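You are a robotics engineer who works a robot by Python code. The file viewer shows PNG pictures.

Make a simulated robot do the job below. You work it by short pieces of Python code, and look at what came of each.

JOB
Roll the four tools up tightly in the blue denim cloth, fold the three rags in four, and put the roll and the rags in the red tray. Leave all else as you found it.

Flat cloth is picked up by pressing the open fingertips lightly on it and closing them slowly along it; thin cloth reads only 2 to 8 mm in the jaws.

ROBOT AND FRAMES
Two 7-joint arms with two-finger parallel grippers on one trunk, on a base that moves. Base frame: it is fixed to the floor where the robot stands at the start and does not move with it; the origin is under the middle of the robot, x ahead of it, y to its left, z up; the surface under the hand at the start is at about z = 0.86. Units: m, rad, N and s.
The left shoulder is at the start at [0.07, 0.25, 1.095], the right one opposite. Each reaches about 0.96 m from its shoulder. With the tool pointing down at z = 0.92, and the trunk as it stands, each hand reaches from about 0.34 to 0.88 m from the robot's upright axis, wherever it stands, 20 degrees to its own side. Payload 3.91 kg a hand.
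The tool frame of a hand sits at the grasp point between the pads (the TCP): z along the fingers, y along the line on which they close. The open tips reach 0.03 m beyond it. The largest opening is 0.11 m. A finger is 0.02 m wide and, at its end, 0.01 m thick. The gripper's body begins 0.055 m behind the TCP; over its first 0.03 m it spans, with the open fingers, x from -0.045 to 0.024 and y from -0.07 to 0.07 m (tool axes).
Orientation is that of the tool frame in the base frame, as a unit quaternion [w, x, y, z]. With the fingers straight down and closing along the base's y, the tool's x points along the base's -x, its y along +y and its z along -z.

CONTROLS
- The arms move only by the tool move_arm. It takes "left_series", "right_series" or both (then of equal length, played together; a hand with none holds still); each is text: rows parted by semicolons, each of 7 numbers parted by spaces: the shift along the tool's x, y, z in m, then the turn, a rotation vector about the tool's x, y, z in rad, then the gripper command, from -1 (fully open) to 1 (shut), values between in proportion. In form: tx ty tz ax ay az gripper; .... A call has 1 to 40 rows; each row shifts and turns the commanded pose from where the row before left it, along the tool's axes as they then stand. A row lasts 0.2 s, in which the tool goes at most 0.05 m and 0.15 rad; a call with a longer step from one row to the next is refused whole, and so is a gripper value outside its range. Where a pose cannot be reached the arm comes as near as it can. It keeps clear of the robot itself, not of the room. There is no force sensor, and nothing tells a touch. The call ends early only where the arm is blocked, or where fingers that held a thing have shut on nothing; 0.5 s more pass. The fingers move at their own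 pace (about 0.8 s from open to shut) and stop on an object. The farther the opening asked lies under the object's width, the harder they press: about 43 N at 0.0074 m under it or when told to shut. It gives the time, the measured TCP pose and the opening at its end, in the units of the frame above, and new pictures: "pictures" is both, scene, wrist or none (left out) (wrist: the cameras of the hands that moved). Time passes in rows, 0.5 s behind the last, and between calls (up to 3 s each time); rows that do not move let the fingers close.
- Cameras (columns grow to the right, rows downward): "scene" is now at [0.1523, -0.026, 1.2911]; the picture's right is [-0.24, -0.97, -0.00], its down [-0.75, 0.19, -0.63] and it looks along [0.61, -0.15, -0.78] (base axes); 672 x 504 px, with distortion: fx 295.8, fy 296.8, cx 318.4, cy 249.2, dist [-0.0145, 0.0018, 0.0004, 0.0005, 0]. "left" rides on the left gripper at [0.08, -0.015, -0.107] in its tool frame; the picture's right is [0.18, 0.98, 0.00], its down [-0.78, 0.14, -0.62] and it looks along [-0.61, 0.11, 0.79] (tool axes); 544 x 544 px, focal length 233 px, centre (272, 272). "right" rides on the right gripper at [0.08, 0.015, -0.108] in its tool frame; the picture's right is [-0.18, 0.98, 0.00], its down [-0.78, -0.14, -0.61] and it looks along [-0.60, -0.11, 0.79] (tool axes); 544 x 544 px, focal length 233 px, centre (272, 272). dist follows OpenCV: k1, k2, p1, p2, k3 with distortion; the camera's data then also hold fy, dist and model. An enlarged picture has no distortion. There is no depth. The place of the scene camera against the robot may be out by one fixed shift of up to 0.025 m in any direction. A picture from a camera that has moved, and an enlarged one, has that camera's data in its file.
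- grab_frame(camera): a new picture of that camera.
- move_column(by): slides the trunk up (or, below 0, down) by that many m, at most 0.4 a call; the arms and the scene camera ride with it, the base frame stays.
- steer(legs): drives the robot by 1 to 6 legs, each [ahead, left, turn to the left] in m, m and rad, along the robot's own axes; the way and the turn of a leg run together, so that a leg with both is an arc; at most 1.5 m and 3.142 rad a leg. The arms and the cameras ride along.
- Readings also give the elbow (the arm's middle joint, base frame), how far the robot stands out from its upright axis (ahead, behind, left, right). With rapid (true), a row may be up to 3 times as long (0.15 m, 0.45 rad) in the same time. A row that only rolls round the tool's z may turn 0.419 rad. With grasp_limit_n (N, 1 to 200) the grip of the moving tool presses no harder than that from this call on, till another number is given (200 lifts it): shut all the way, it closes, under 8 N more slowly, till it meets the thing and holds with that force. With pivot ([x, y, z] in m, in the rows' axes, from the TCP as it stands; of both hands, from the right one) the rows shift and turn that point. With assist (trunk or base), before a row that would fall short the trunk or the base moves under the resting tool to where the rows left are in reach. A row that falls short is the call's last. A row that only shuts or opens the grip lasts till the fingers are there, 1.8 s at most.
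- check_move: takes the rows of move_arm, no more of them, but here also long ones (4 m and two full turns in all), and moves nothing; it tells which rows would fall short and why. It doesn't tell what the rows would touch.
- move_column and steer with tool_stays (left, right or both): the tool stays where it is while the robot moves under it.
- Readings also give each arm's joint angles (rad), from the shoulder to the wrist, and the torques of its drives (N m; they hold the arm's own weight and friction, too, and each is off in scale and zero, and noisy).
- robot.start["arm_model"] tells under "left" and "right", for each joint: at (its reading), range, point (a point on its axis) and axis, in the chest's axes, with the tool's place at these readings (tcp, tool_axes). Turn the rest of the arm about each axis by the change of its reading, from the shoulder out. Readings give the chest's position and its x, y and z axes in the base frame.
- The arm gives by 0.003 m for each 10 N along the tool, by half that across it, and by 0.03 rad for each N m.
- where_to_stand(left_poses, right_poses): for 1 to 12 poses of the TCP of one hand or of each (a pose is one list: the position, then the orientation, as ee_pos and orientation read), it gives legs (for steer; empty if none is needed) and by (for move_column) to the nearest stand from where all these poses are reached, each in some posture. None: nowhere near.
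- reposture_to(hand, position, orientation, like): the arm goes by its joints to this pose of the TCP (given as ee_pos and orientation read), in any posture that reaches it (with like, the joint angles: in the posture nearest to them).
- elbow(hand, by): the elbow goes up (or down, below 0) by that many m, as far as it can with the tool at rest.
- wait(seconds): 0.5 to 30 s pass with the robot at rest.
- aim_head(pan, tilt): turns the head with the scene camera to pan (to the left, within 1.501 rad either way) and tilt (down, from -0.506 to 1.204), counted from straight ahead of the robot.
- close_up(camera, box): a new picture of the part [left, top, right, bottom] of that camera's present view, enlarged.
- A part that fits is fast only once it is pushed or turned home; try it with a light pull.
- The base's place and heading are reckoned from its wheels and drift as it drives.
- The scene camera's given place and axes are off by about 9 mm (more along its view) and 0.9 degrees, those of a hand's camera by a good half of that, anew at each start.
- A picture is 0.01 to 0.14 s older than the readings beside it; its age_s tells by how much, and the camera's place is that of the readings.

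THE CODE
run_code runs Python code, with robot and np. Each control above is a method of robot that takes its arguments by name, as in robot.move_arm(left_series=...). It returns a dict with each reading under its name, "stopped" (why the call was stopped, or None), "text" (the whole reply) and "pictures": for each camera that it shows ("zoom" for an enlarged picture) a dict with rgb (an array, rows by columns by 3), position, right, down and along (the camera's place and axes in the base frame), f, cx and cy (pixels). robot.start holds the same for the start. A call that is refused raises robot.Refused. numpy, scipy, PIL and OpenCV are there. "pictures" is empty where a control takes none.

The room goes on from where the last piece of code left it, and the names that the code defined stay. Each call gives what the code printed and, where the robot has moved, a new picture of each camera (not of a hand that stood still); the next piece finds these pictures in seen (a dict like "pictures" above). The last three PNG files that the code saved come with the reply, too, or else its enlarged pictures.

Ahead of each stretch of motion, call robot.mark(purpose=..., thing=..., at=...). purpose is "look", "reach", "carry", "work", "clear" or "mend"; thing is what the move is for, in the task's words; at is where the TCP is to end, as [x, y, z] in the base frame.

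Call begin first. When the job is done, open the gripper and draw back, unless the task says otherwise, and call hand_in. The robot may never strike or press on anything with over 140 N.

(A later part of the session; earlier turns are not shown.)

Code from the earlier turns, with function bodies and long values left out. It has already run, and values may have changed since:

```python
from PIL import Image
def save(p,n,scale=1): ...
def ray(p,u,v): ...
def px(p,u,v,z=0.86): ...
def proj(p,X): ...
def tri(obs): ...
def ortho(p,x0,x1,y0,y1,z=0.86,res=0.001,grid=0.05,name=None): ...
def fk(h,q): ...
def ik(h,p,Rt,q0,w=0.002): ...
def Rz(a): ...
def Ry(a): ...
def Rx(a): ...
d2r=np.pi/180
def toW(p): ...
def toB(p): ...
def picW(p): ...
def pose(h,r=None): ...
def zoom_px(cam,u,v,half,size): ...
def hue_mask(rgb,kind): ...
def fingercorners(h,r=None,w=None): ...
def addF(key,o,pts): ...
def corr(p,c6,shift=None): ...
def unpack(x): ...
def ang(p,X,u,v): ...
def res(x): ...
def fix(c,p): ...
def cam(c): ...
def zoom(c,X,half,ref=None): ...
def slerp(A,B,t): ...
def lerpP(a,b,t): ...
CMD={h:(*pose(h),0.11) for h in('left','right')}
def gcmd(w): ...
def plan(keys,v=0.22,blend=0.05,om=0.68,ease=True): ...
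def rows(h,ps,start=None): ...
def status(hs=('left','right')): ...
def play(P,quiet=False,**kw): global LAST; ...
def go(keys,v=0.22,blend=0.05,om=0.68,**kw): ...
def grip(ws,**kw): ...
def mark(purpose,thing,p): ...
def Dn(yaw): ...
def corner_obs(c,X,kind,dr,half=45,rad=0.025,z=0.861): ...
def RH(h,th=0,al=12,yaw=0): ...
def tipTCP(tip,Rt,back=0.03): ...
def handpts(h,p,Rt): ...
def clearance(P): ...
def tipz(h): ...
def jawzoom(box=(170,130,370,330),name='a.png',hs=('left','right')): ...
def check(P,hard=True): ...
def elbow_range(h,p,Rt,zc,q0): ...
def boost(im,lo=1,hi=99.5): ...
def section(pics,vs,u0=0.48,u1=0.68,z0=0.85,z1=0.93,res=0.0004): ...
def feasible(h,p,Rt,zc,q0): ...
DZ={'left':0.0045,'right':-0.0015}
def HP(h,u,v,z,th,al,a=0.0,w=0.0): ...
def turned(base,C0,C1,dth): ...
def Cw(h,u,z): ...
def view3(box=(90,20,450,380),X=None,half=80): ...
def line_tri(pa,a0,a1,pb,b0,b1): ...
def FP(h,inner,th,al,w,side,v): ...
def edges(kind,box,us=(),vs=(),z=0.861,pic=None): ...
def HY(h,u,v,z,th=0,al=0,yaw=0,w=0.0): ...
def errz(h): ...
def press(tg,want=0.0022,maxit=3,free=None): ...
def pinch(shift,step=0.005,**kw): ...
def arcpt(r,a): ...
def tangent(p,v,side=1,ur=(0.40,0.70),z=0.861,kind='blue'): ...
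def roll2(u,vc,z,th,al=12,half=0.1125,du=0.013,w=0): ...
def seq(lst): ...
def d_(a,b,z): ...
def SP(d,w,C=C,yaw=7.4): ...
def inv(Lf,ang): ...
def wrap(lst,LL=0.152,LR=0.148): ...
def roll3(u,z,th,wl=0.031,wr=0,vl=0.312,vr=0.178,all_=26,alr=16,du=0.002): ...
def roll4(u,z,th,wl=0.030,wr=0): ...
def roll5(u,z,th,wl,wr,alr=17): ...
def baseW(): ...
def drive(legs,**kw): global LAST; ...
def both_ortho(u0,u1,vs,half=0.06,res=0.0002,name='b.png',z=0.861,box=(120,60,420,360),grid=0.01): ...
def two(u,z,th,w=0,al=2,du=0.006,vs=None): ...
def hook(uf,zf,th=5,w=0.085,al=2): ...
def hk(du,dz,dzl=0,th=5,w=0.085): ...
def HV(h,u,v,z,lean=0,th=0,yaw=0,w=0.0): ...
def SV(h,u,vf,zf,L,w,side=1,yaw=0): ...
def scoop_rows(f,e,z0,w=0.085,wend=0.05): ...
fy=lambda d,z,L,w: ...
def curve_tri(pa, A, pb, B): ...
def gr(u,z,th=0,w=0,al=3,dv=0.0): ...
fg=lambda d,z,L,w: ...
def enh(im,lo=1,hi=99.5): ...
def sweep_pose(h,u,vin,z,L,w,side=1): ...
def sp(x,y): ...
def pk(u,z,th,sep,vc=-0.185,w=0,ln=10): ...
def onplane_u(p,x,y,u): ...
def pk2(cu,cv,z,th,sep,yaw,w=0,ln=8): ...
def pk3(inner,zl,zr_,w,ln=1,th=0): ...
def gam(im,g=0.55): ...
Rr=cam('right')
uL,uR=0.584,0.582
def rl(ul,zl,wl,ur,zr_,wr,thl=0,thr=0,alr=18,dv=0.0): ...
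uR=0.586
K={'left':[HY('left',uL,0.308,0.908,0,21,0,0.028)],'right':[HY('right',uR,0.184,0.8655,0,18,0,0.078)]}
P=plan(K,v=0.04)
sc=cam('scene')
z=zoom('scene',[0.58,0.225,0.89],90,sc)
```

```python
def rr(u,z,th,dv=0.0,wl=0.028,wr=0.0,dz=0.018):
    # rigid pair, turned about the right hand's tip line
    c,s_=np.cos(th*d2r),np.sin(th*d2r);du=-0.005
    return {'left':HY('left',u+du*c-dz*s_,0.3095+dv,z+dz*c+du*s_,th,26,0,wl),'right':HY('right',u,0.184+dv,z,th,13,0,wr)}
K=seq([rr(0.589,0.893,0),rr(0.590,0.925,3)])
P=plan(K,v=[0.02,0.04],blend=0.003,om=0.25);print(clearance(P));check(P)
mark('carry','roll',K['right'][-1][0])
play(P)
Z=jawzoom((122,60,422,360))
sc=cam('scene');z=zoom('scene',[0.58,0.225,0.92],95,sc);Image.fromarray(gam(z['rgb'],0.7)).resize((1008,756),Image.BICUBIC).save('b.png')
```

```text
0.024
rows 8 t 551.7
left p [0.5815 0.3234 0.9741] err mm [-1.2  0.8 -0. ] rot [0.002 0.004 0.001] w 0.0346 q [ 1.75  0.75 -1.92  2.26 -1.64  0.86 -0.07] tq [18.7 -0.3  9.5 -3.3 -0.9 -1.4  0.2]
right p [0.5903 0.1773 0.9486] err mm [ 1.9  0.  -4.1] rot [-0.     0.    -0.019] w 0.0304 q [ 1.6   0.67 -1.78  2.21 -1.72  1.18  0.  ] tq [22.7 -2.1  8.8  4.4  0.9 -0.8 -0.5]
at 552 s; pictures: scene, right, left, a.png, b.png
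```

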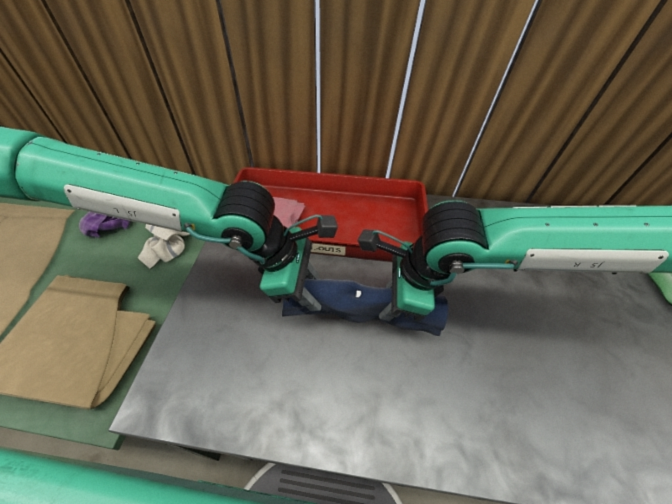

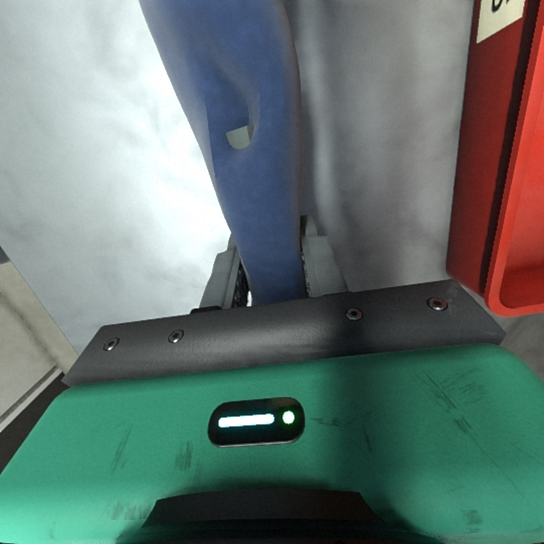

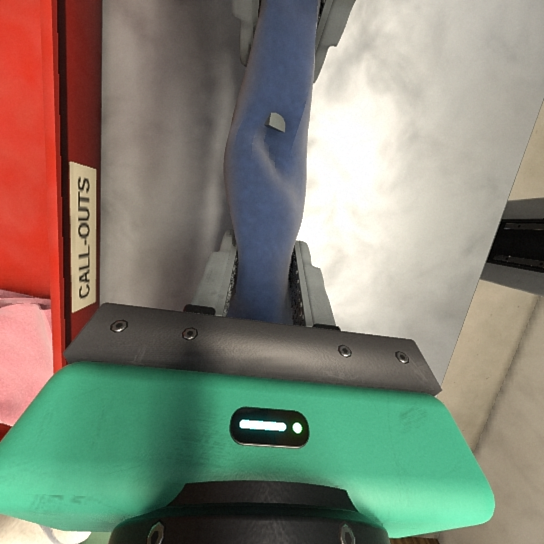

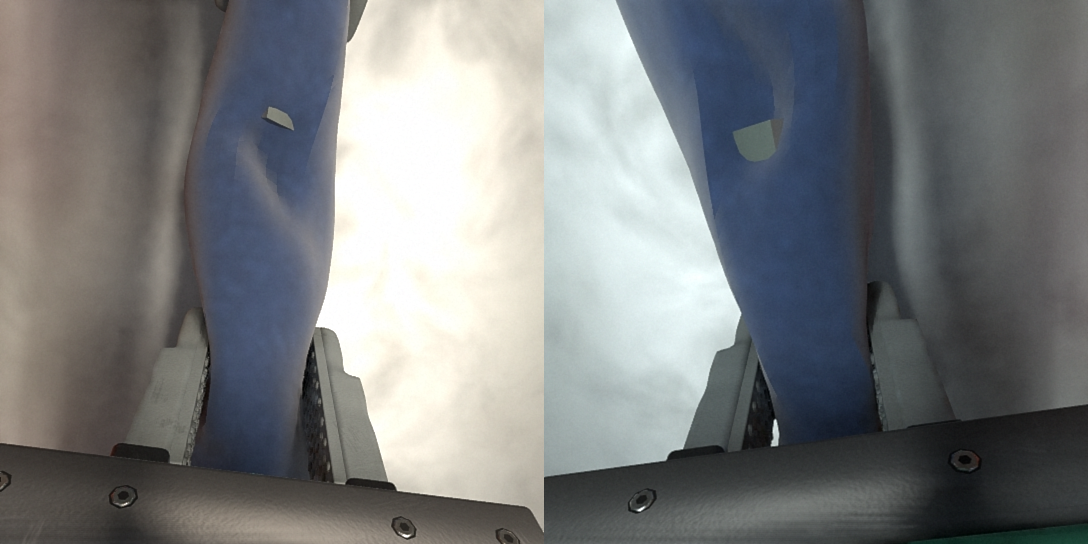

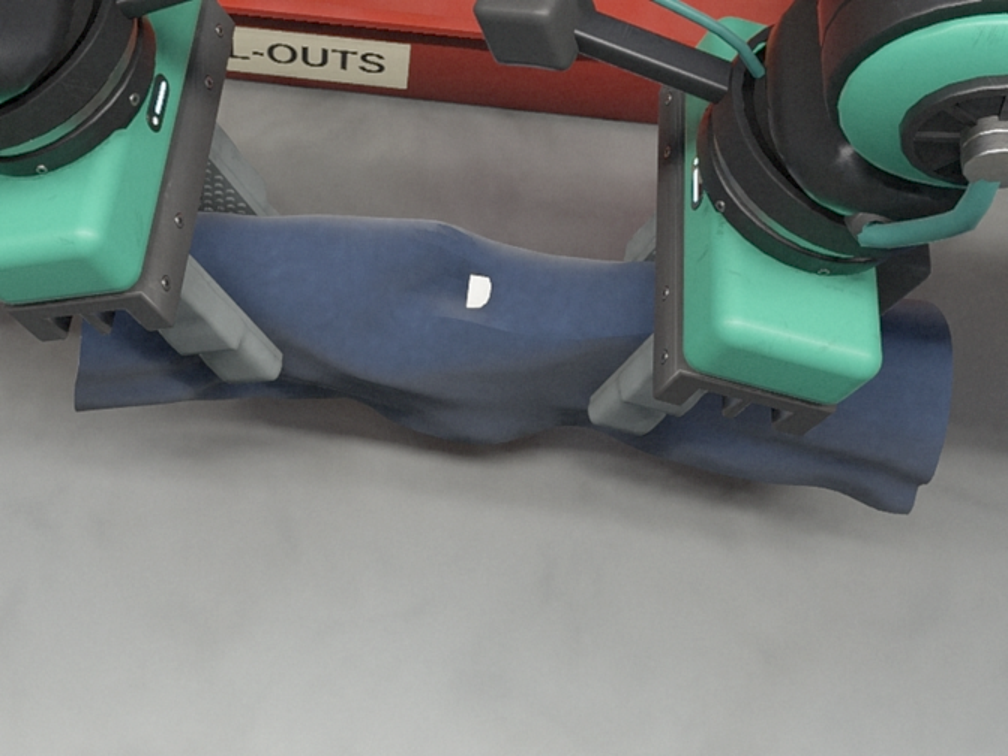

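```python
K=seq([rr(0.615,0.985,8,0.005),rr(0.80,0.99,20,0.02),rr(0.945,0.98,30,0.032),rr(0.955,0.945,30,0.032)])
P=plan(K,v=[0.09,0.14,0.14,0.07],blend=[0.03,0.05,0.02],om=0.4);print(clearance(P));check(P)
mark('carry','roll',K['right'][-1][0])
play(P)
Z=jawzoom((72,0,472,400))
sc=cam('scene');z=zoom('scene',[0.94,0.26,0.92],85,sc);Image.fromarray(gam(z['rgb'],0.7)).resize((1008,756),Image.BICUBIC).save('b.png')
```

```text
0.029
rows 19 t 556.0
left p [0.9282 0.3568 0.9844] err mm [ 0.1  2.1 -1.5] rot [0.001 0.006 0.007] w 0.0336 q [ 1.63  0.54 -1.81  1.37 -1.54  0.7  -0.83] tq [27.8 -0.4 11.4 -2.5 -0.5 -1.9  0.1]
right p [0.9425 0.2095 0.9644] err mm [ 2.1  0.3 -4.4] rot [ 0.005  0.004 -0.017] w 0.03 q [ 1.55  0.34 -1.72  1.25 -1.86  0.93 -0.57] tq [33.6 -2.   9.6  3.   0.1 -0.6 -0.5]
at 556 s; pictures: scene, right, left, a.png, b.png
```

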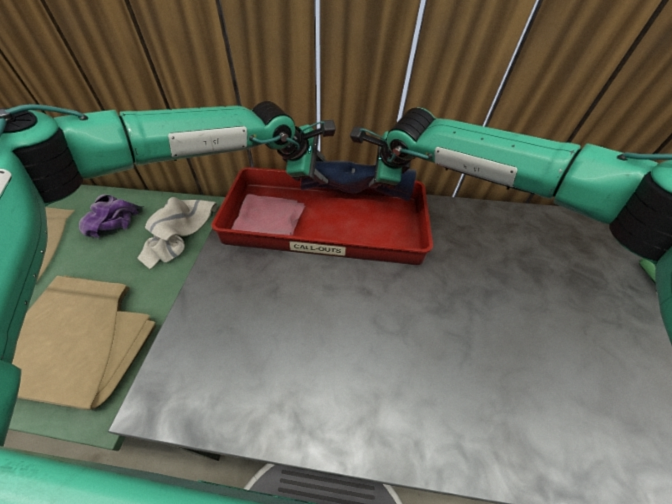

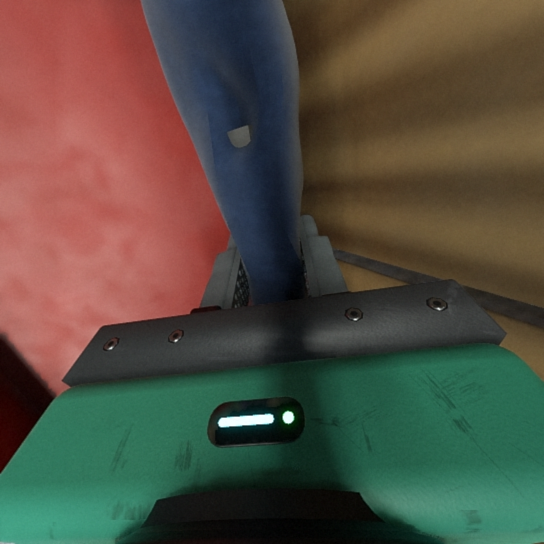

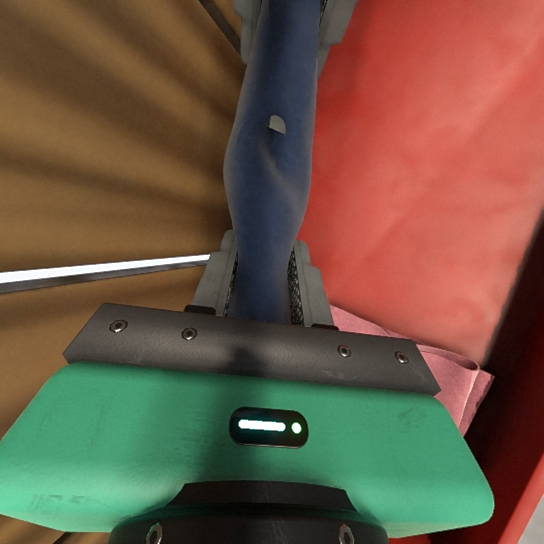

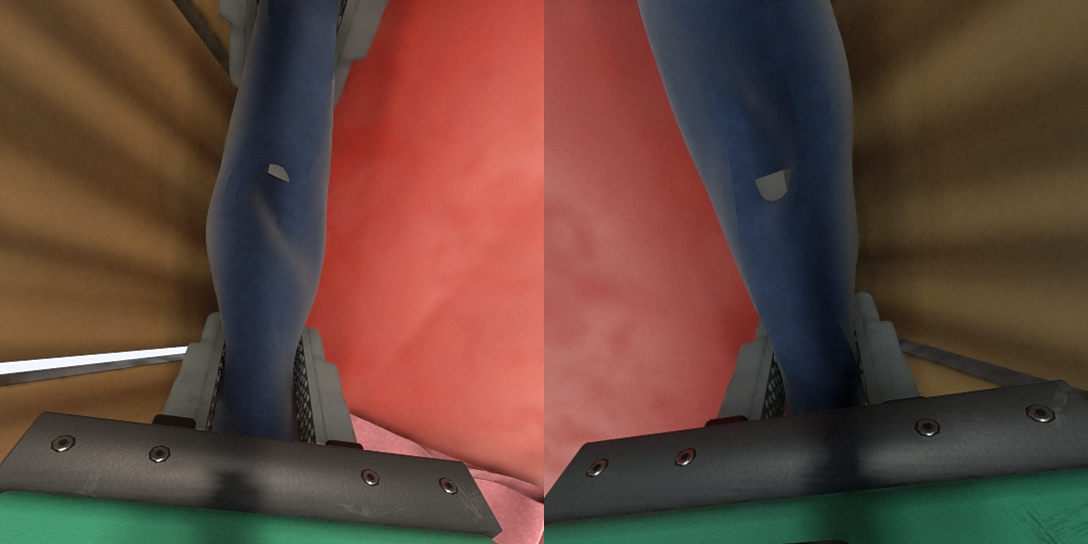

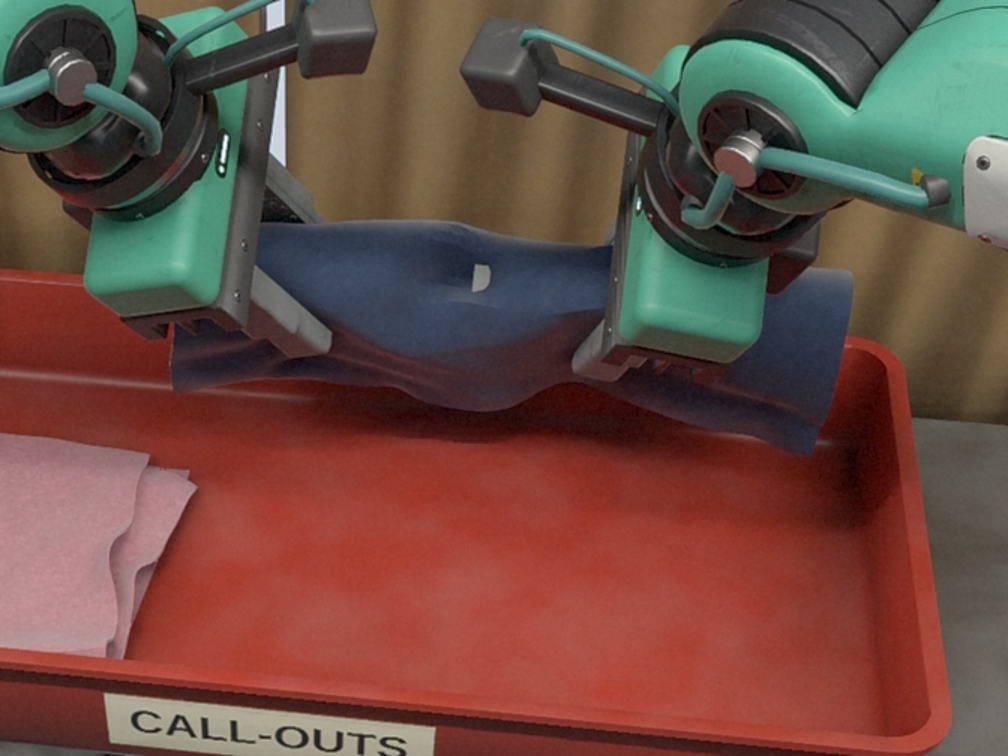

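```python
for q in [(810,453),(700,420),(600,385),(480,410),(380,385),(175,390),(852,272),(430,222)]:
    print(q,[np.round(onplane_u(z,q[0]/1.5,q[1]/1.5,u_)[1:],3) for u_ in (0.935,0.955,0.975)])
print(tipz('left'),tipz('right'))
```

```text
(810, 453) [array([0.121, 0.9  ]), array([0.117, 0.884]), array([0.112, 0.868])]
(700, 420) [array([0.172, 0.913]), array([0.169, 0.897]), array([0.166, 0.881])]
(600, 385) [array([0.218, 0.927]), array([0.216, 0.912]), array([0.215, 0.897])]
(480, 410) [array([0.269, 0.908]), array([0.269, 0.892]), array([0.269, 0.876])]
(380, 385) [array([0.315, 0.917]), array([0.316, 0.901]), array([0.318, 0.885])]
(175, 390) [array([0.409, 0.903]), array([0.414, 0.887]), array([0.418, 0.871])]
(852, 272) [array([0.126, 0.994]), array([0.121, 0.981]), array([0.117, 0.968])]
(430, 222) [array([0.297, 1.002]), array([0.298, 0.989]), array([0.299, 0.976])]
[0.9417 0.3438 0.961 ] [0.9571 0.2161 0.9391]
at 556 s; pictures: none, as the robot has not moved
```

```python
K=seq([rr(0.965,0.932,33,0.032),rr(0.952,0.912,33,0.032),rr(0.936,0.896,32,0.032),rr(0.925,0.888,29,0.032)])
P=plan(K,v=[0.05,0.06,0.06,0.045],blend=[0.005,0.008,0.006],om=0.4);print(clearance(P));check(P)
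mark('carry','roll',K['right'][-1][0])
play(P)
Z=jawzoom((72,0,472,400))
sc=cam('scene');z=zoom('scene',[0.92,0.26,0.90],85,sc);Image.fromarray(gam(z['rgb'],0.7)).resize((1008,756),Image.BICUBIC).save('b.png')
```

```text
0.029
rows 8 t 558.2
left p [0.899  0.3565 0.9289] err mm [ 0.1  1.8 -0.5] rot [0.    0.004 0.003] w 0.0336 q [ 1.59  0.56 -1.89  1.45 -1.62  0.61 -0.74] tq [27.  -0.7 11.6 -3.  -0.7 -1.7  0.2]
right p [0.9127 0.2092 0.9084] err mm [ 1.9 -0.1 -3.7] rot [ 0.003  0.004 -0.015] w 0.03 q [ 1.51  0.36 -1.78  1.34 -1.94  0.88 -0.47] tq [31.9 -1.9  9.7  2.3 -0.  -0.6 -0.6]
at 559 s; pictures: scene, right, left, a.png, b.png
```

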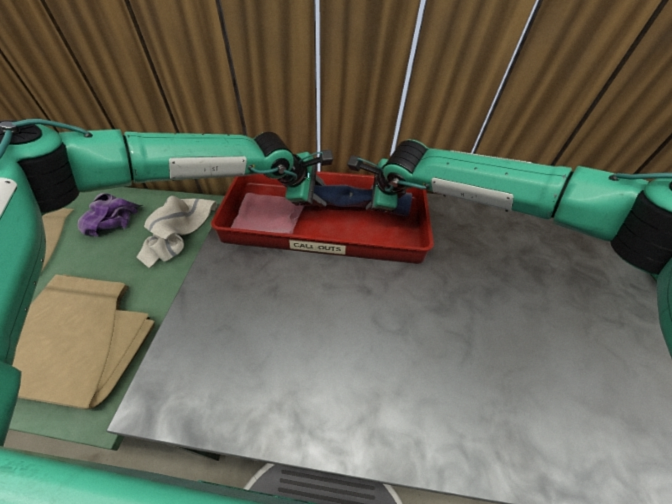

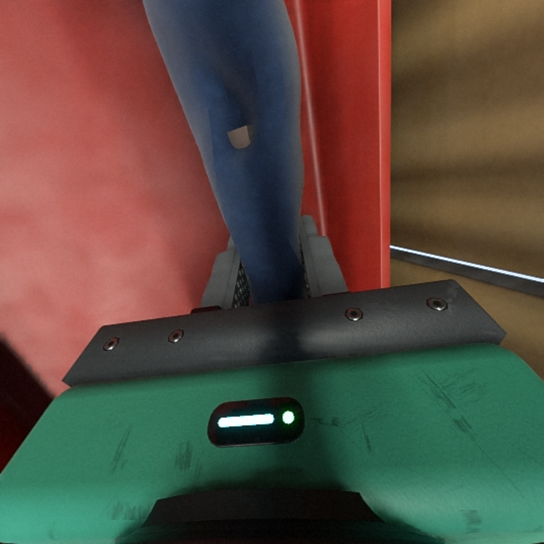

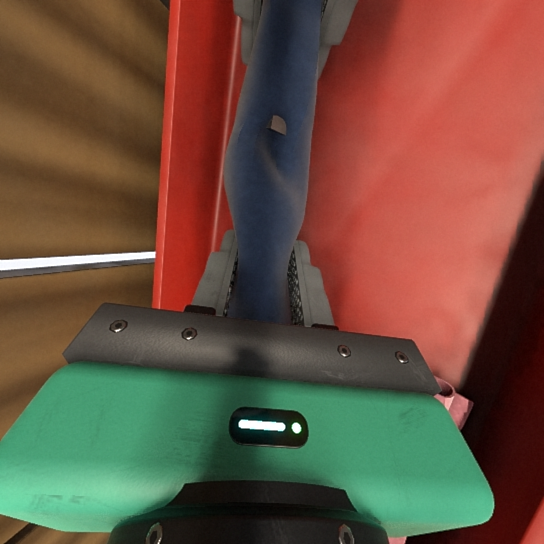

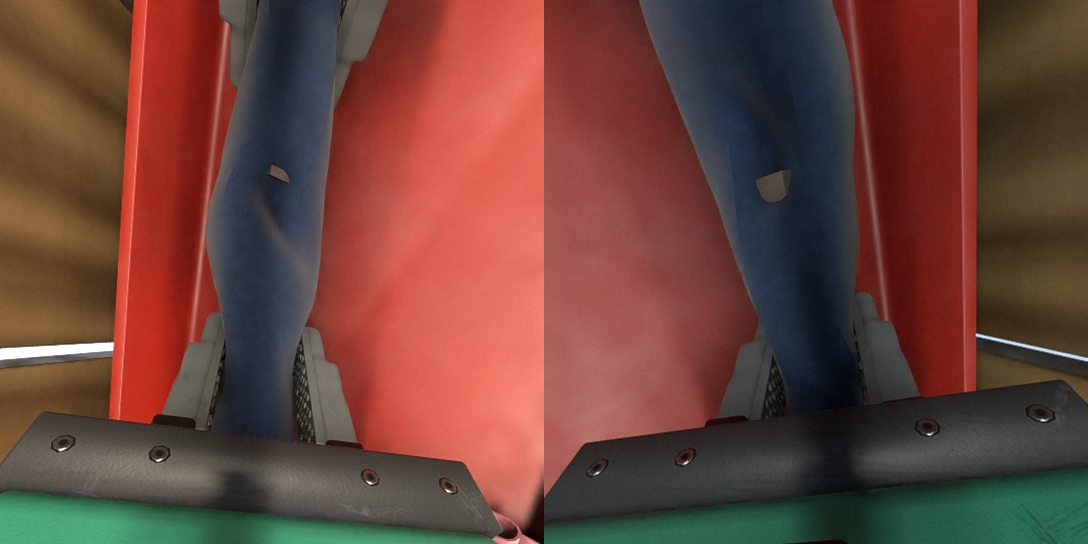

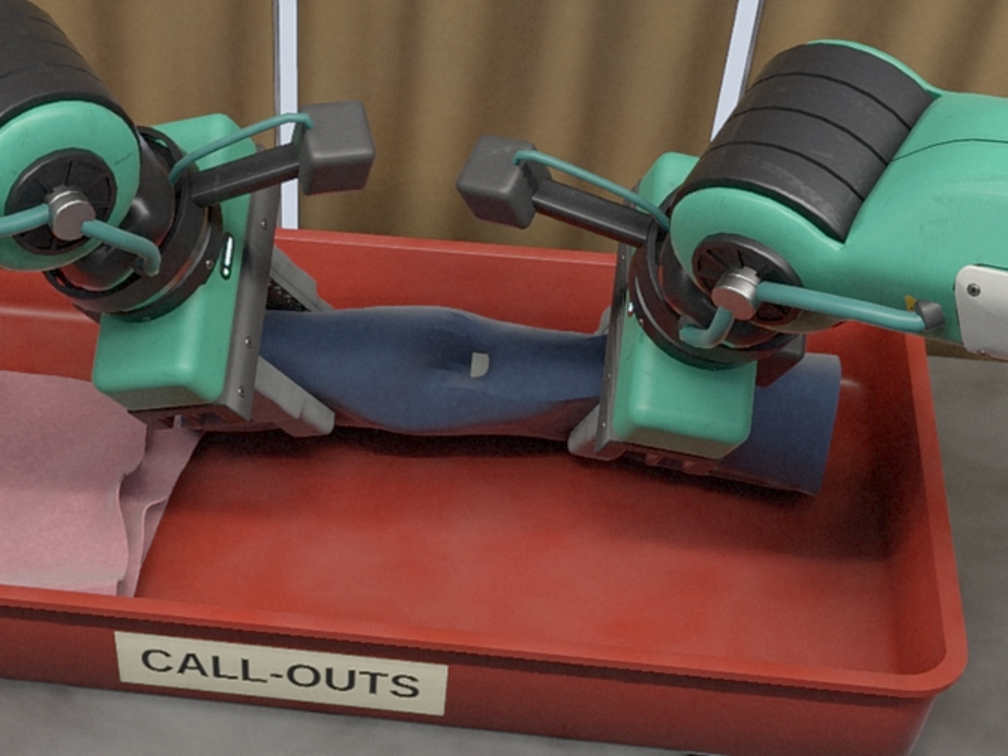

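```python
def r2(ul,zl,ur,zr_,th,wl=0.028,wr=0.0,all_=26,alr=13): return {'left':HY('left',ul,0.3415,zl,th,all_,0,wl),'right':HY('right',ur,0.216,zr_,th,alr,0,wr)}
K=seq([r2(0.917,0.895,0.925,0.881,16),r2(0.921,0.886,0.926,0.874,3,all_=27.5,alr=11.5)])
P=plan(K,v=0.03,blend=0.003,om=0.4);print(clearance(P));check(P)
mark('carry','roll',K['right'][-1][0])
play(P)
sc=cam('scene');z=zoom('scene',[0.92,0.26,0.90],85,sc);Image.fromarray(gam(z['rgb'],0.7)).resize((1008,756),Image.BICUBIC).save('b.png')
```

```text
0.028
rows 7 t 564.3
left p [0.9195 0.3578 0.9203] err mm [-0.1  2.5  3.2] rot [-0.003 -0.004  0.014] w 0.0336 q [ 1.5   0.4  -1.72  1.01 -1.13  1.08 -1.09] tq [24.  -2.5  6.5  0.2  0.4 -0.4  0. ]
right p [0.9263 0.2109 0.9067] err mm [1.9 0.9 4.8] rot [-0.009 -0.007 -0.01 ] w 0.0298 q [ 1.48  0.17 -1.66  0.85 -1.46  1.26 -0.91] tq [23.6 -2.9  2.6  3.4  1.2  0.6 -0.3]
at 565 s; pictures: scene, right, left, b.png
```

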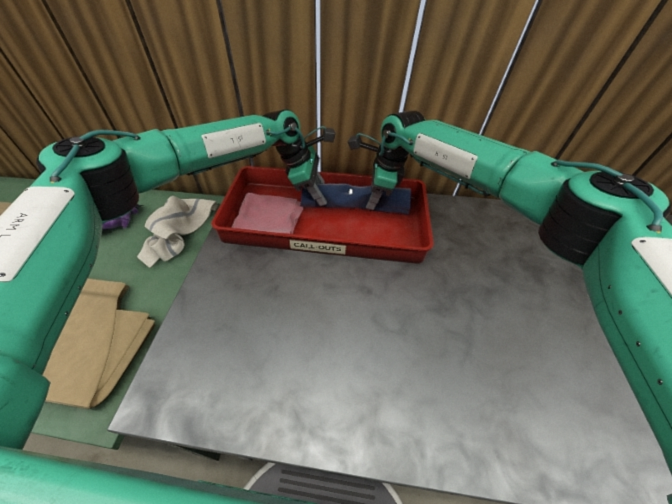

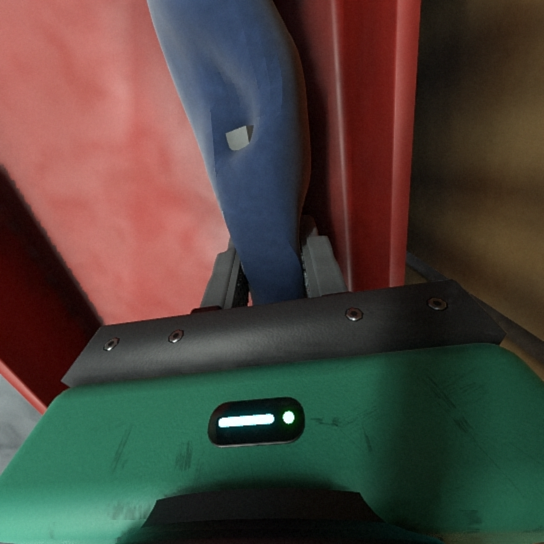

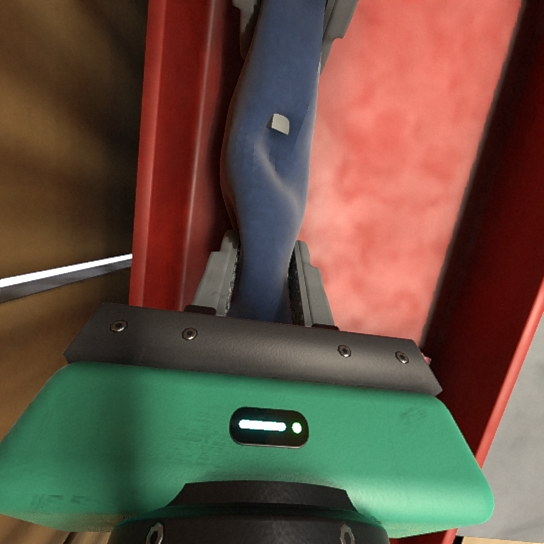

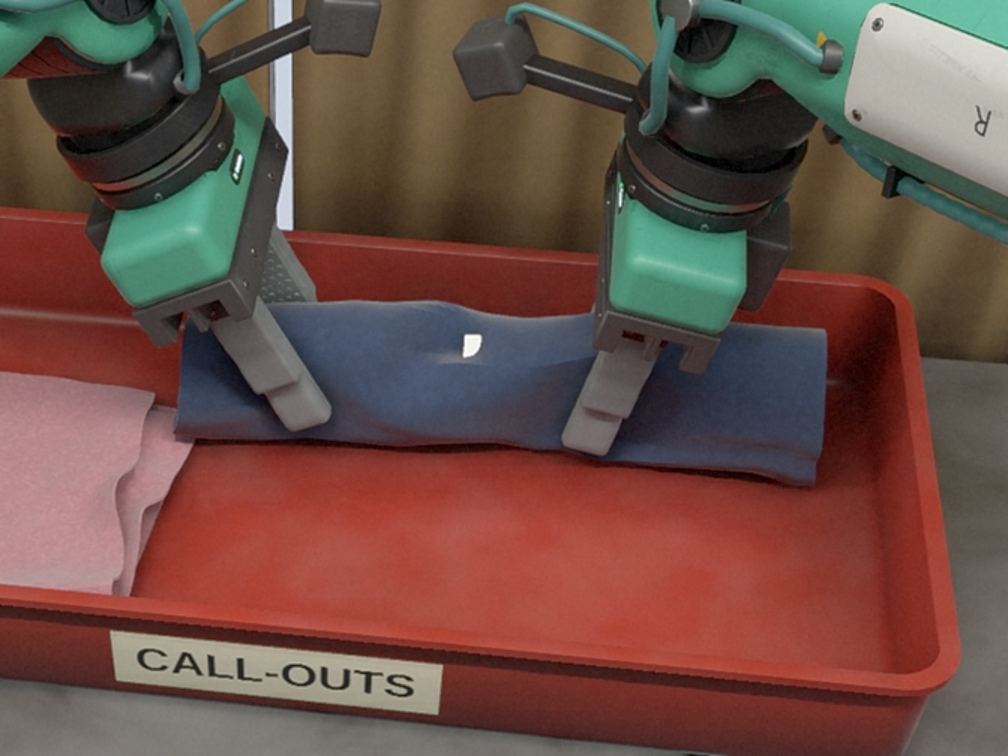

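```python
def r3(nl,wl,nr,wr,zl,zr_,th): return r2(nl+wl/2,zl,nr+wr/2,zr_,th,wl,wr,27.5,11.5)
nl,nr=0.921-0.0168,0.927-0.015
L_=[r2(0.922,0.888,0.927,0.877,-1,0.028,0.0,27.5,11.5),r2(0.9225,0.888,0.928,0.877,-4,0.031,0.026,27.5,11.5)]
L_+=[r3(nl+0.003+0.004*t,0.035+0.02*t,nr+0.002,0.031+0.022*t,0.886-0.004*t,0.877,-4) for t in np.linspace(0,1,7)]
P=seq(L_);print(clearance(P));check(P)
mark('clear','roll',L_[-1]['right'][0])
play(P)
Z=jawzoom((72,0,472,400))
sc=cam('scene');z=zoom('scene',[0.92,0.26,0.90],85,sc);Image.fromarray(gam(z['rgb'],0.7)).resize((1008,756),Image.BICUBIC).save('b.png')
```

```text
0.025
rows 9 t 567.2
left p [0.9401 0.3558 0.9122] err mm [-0.4  0.5 -0.8] rot [-0.005 -0.     0.001] w 0.0549 q [ 1.46  0.26 -1.68  0.7  -1.04  1.27 -1.22] tq [28.8  0.3  6.  -2.2  0.1 -0.6  0.2]
right p [0.9419 0.2123 0.9035] err mm [-0.6  2.3 -1.3] rot [-0.003  0.002 -0.002] w 0.0526 q [ 1.45  0.01 -1.63  0.49 -1.37  1.41 -1.1 ] tq [33.1  0.3  2.9 -0.4  0.1 -0.8 -0. ]
at 567 s; pictures: scene, right, left, a.png, b.png
```

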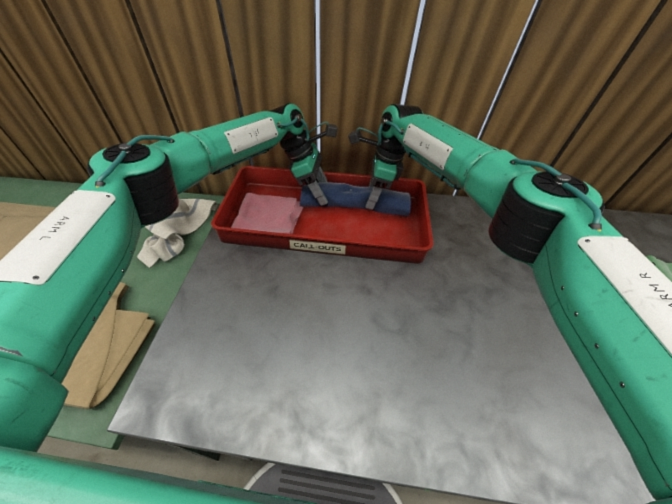

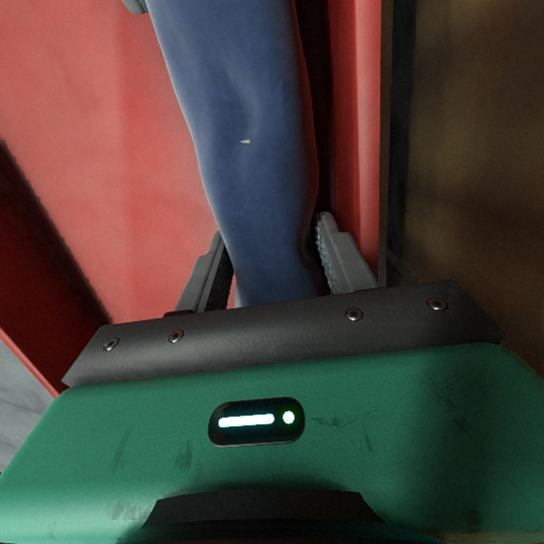

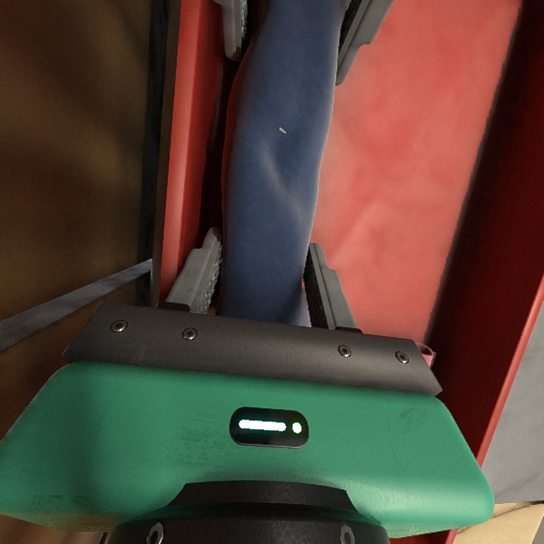

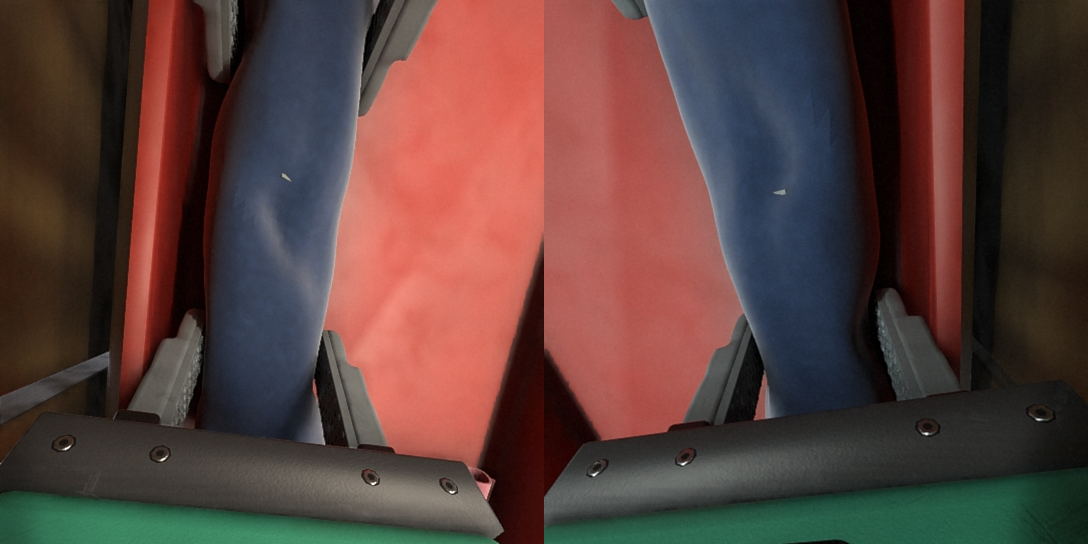

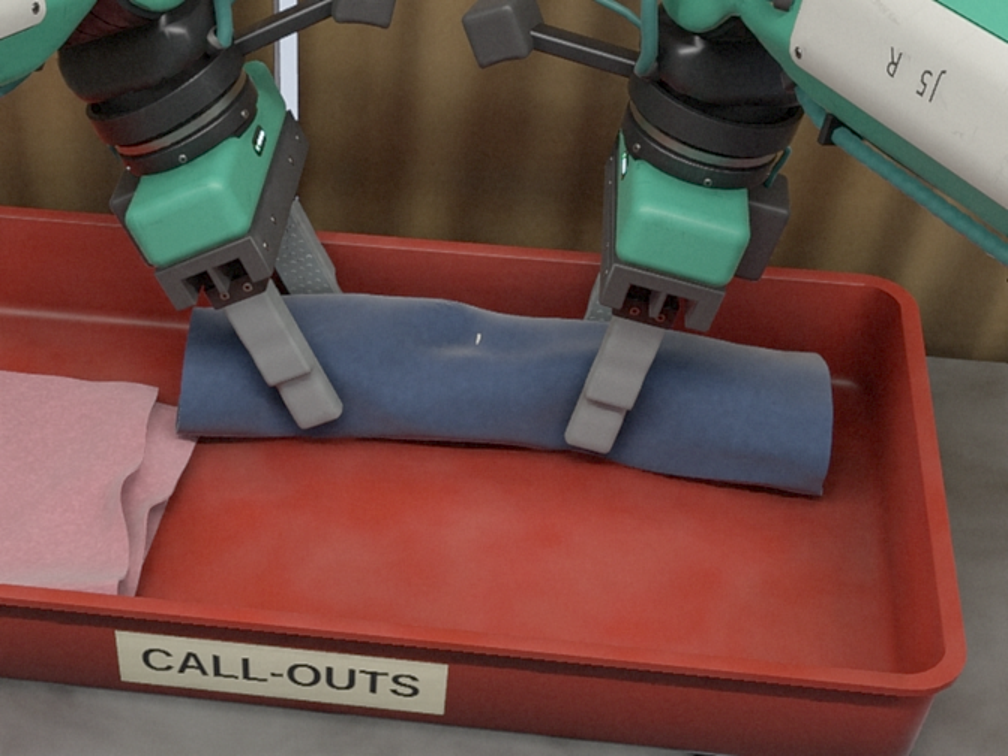

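```python
fl=nl+0.007+0.055;fr=nr+0.002+0.053
def r4(w,dz,th,du=0.0):
    return {'left':HY('left',fl-w/2+du,0.3415+dz*0.4,0.882+dz,th,27.5,0,w),'right':HY('right',fr-w/2+du,0.216-dz*0.2,0.877+dz,th,11.5,0,w)}
K=seq([r4(0.070,0.001,-2),r4(0.072,0.03,0),r4(0.072,0.062,4,-0.003)])
P=plan(K,v=[0.04,0.08,0.12],blend=[0.001,0.01]);print(clearance(P));check(P)
mark('clear','roll',K['right'][-1][0])
play(P,quiet=True)
uy=0.586
K={'left':[HY('left',0.86,0.42,1.0,6,22,0,0.072),HY('left',0.66,0.55,1.05,5,12,0,0.08),HY('left',0.60,0.58,1.05,5,10,0,0.08),HY('left',0.60,0.58,1.05,5,10,0,0.08)],
   'right':[HY('right',0.87,0.14,0.985,5,10,10,0.068),HY('right',0.70,-0.17,0.98,2,2,55,0.055),sweep_pose('right',uy,-0.446,0.925,4.5,0.048),sweep_pose('right',uy,-0.450,0.893,4.5,0.048)]}
P=plan(K,v=[0.2,0.25,0.25,0.12],blend=[0.04,0.08,0.02]);print(clearance(P));check(P)
mark('reach','yellow rag',K['right'][-1][0])
play(P)
sc=cam('scene');z=zoom('scene',[0.90,0.26,0.88],85,sc);Image.fromarray(gam(z['rgb'],0.7)).resize((1008,756),Image.BICUBIC).save('b.png')
Rr=cam('right');ortho(Rr,0.48,0.70,-0.60,-0.36,z=0.868,res=0.0003,grid=0.01,name='a.png');
```

```text
0.025
0.079
check: right hand would fall short: row 16, 17 (row 16: joint 7 at its end (1 is at the shoulder); short by 0.009 m and 0.017 rad; another posture of the arm reaches the last pose; with assist the robot looks for a place from which the rows are in reach)
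Traceback (most recent call last):
  File "code227", line 11, in <module>
    P=plan(K,v=[0.2,0.25,0.25,0.12],blend=[0.04,0.08,0.02]);print(clearance(P));check(P)
                                                                                ~~~~~^^^
  File "code26", line 6, in check
    if hard: raise RuntimeError('not in reach')
             ^^^^^^^^^^^^^^^^^^^^^^^^^^^^^^^^^^
RuntimeError: not in reach
at 569 s; pictures: scene, right, left
```

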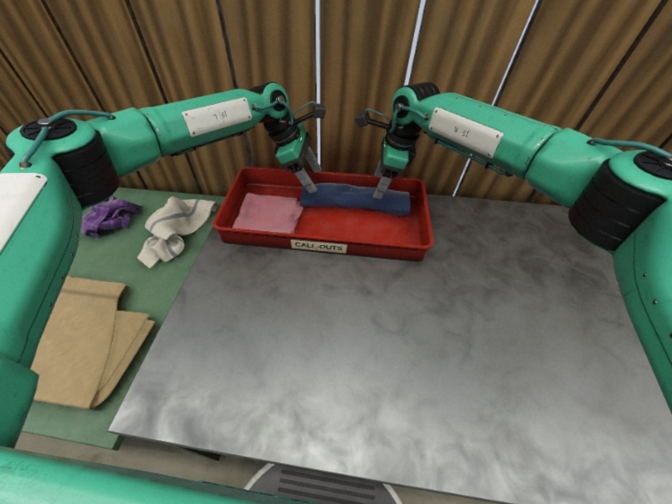

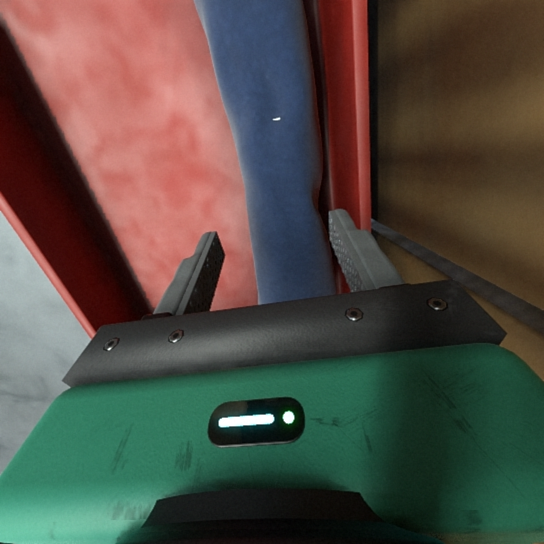

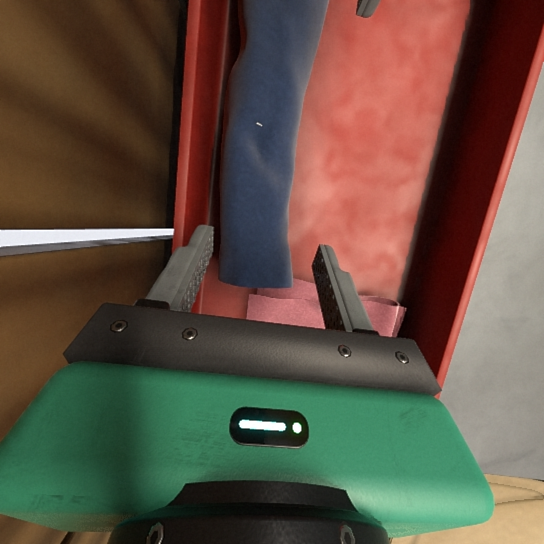

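```python
def HB(u,v,z,lean=0,th=0,yaw=0,w=0.0,h='right'):
    Rt=Rz(yaw*d2r)@Ry(-th*d2r)@Rx(-lean*d2r)@Dn(-180);return (tipTCP([u,v,z+DZ[h]],Rt),Rt,w)
def swB(u,vin,z,L,w,yaw=0):
    r=w/2*np.cos(L*d2r);return HB(u-np.sin(yaw*d2r)*r,vin+np.cos(yaw*d2r)*r,z+w/2*np.sin(L*d2r),L,0,yaw,w)
K={'left':[HY('left',0.86,0.42,1.0,6,22,0,0.072),HY('left',0.66,0.55,1.05,5,12,0,0.08),HY('left',0.60,0.58,1.05,5,10,0,0.08),HY('left',0.60,0.58,1.05,5,10,0,0.08)],
   'right':[HY('right',0.86,0.13,0.985,5,10,-8,0.068),HY('right',0.70,-0.17,0.98,2,2,-50,0.055),swB(uy,-0.446,0.925,4.5,0.048),swB(uy,-0.450,0.895,4.5,0.048)]}
P=plan(K,v=[0.2,0.25,0.25,0.12],blend=[0.04,0.08,0.02]);print(clearance(P));check(P)
mark('reach','yellow rag',K['right'][-1][0])
play(P)
sc=cam('scene');z=zoom('scene',[0.90,0.26,0.88],85,sc);Image.fromarray(gam(z['rgb'],0.7)).resize((1008,756),Image.BICUBIC).save('b.png')
Rr=cam('right');ortho(Rr,0.48,0.70,-0.60,-0.36,z=0.868,res=0.0003,grid=0.01,name='a.png');
```

```text
0.08
rows 18 t 574.0
left p [0.5967 0.5846 1.0823] err mm [-0.8 -0.6 -1.6] rot [-0.004 -0.     0.004] w 0.08 q [ 2.    1.34 -1.81  2.21 -1.34  1.46 -0.7 ] tq [11.1 -6.1  7.9 -3.1 -0.2 -0.5  0.2]
right p [ 0.5861 -0.423   0.9269] err mm [0.1 0.7 1.6] rot [-0.004 -0.002 -0.002] w 0.0488 q [ 1.6   1.62 -1.78  1.65 -1.67  1.38  0.04] tq [9.4 0.2 7.8 1.2 0.2 0.3 0. ]
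at 574 s; pictures: scene, right, left, b.png, a.png
```

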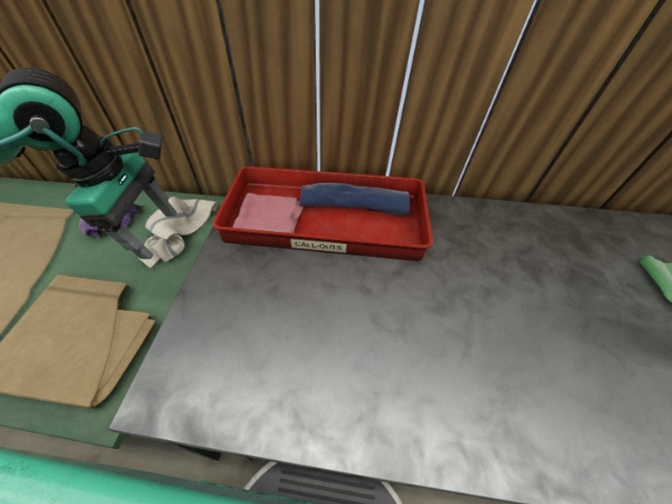

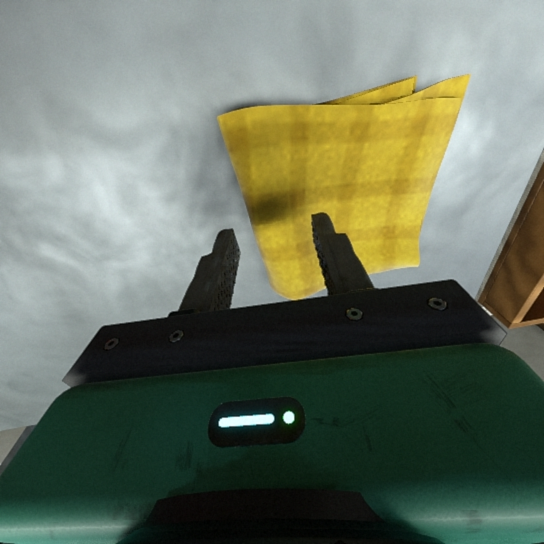

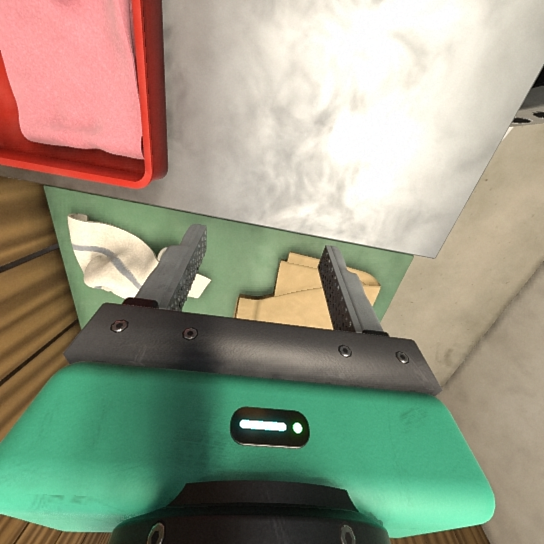

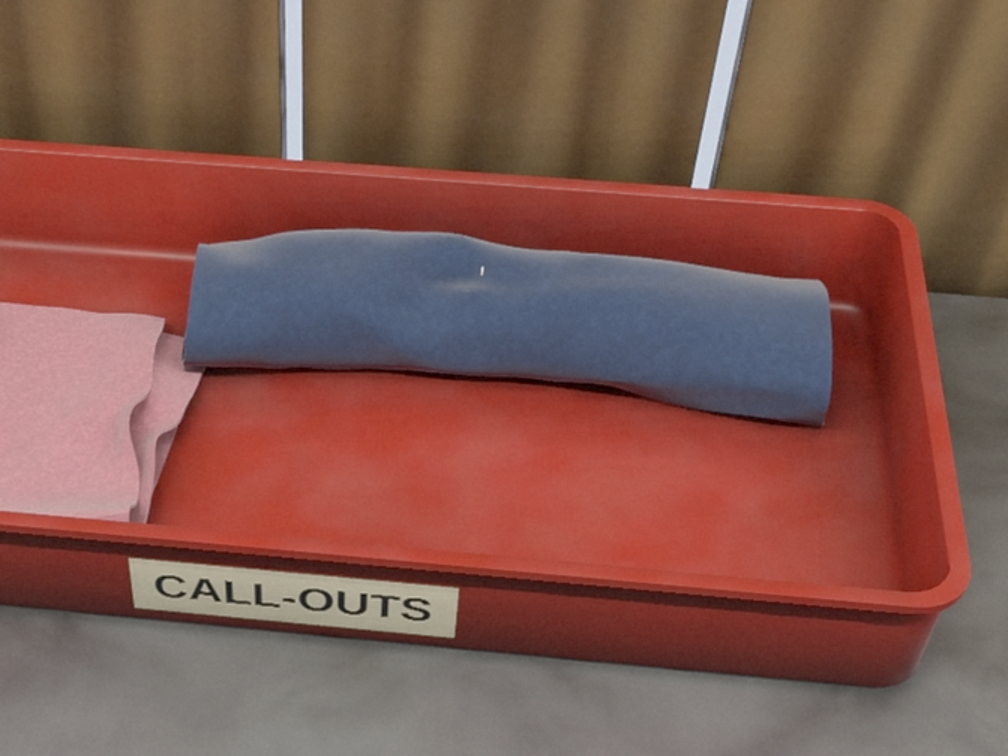

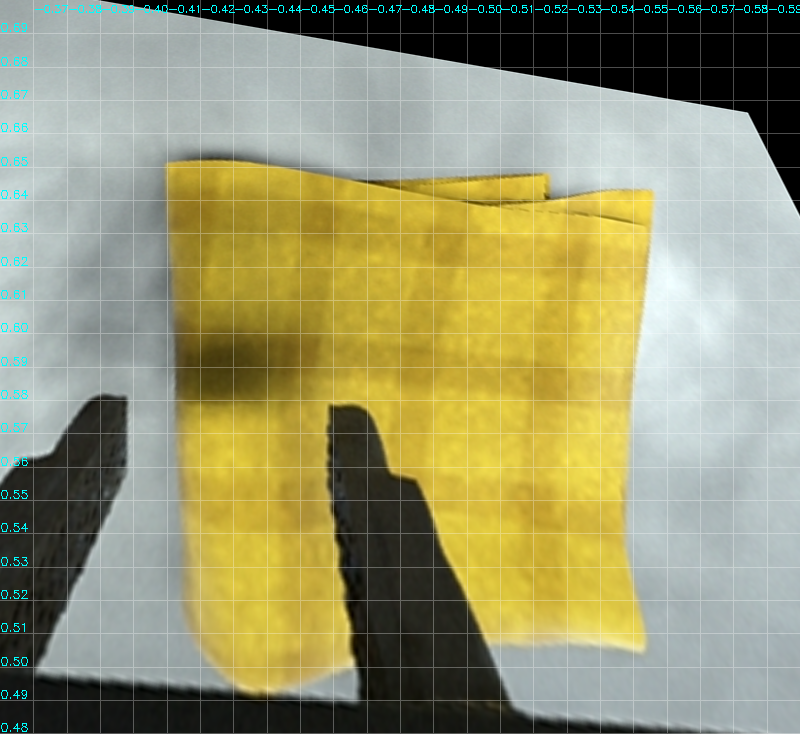

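```python
print(pose('right'), tipz('right'))
```

```text
(array([ 0.5861, -0.423 ,  0.9269]), array([[ 1.    , -0.0018,  0.0018],
       [-0.0016, -0.9966, -0.0823],
       [ 0.0019,  0.0823, -0.9966]])) [ 0.5861 -0.4255  0.897 ]
at 574 s; pictures: none, as the robot has not moved
```

```python
r=cam('right');sc=cam('scene')
Image.fromarray(r['rgb']).resize((1088,1088),Image.LANCZOS).save('r.png')
ortho(r,0.45,0.88,-0.62,-0.32,0.865,0.0005,0.05,'o.png')
Image.fromarray(sc['rgb']).resize((1344,1008),Image.LANCZOS).save('s.png')
print(DZ)
```

```text
{'left': 0.0045, 'right': -0.0015}
at 574 s; pictures: r.png, o.png, s.png
```

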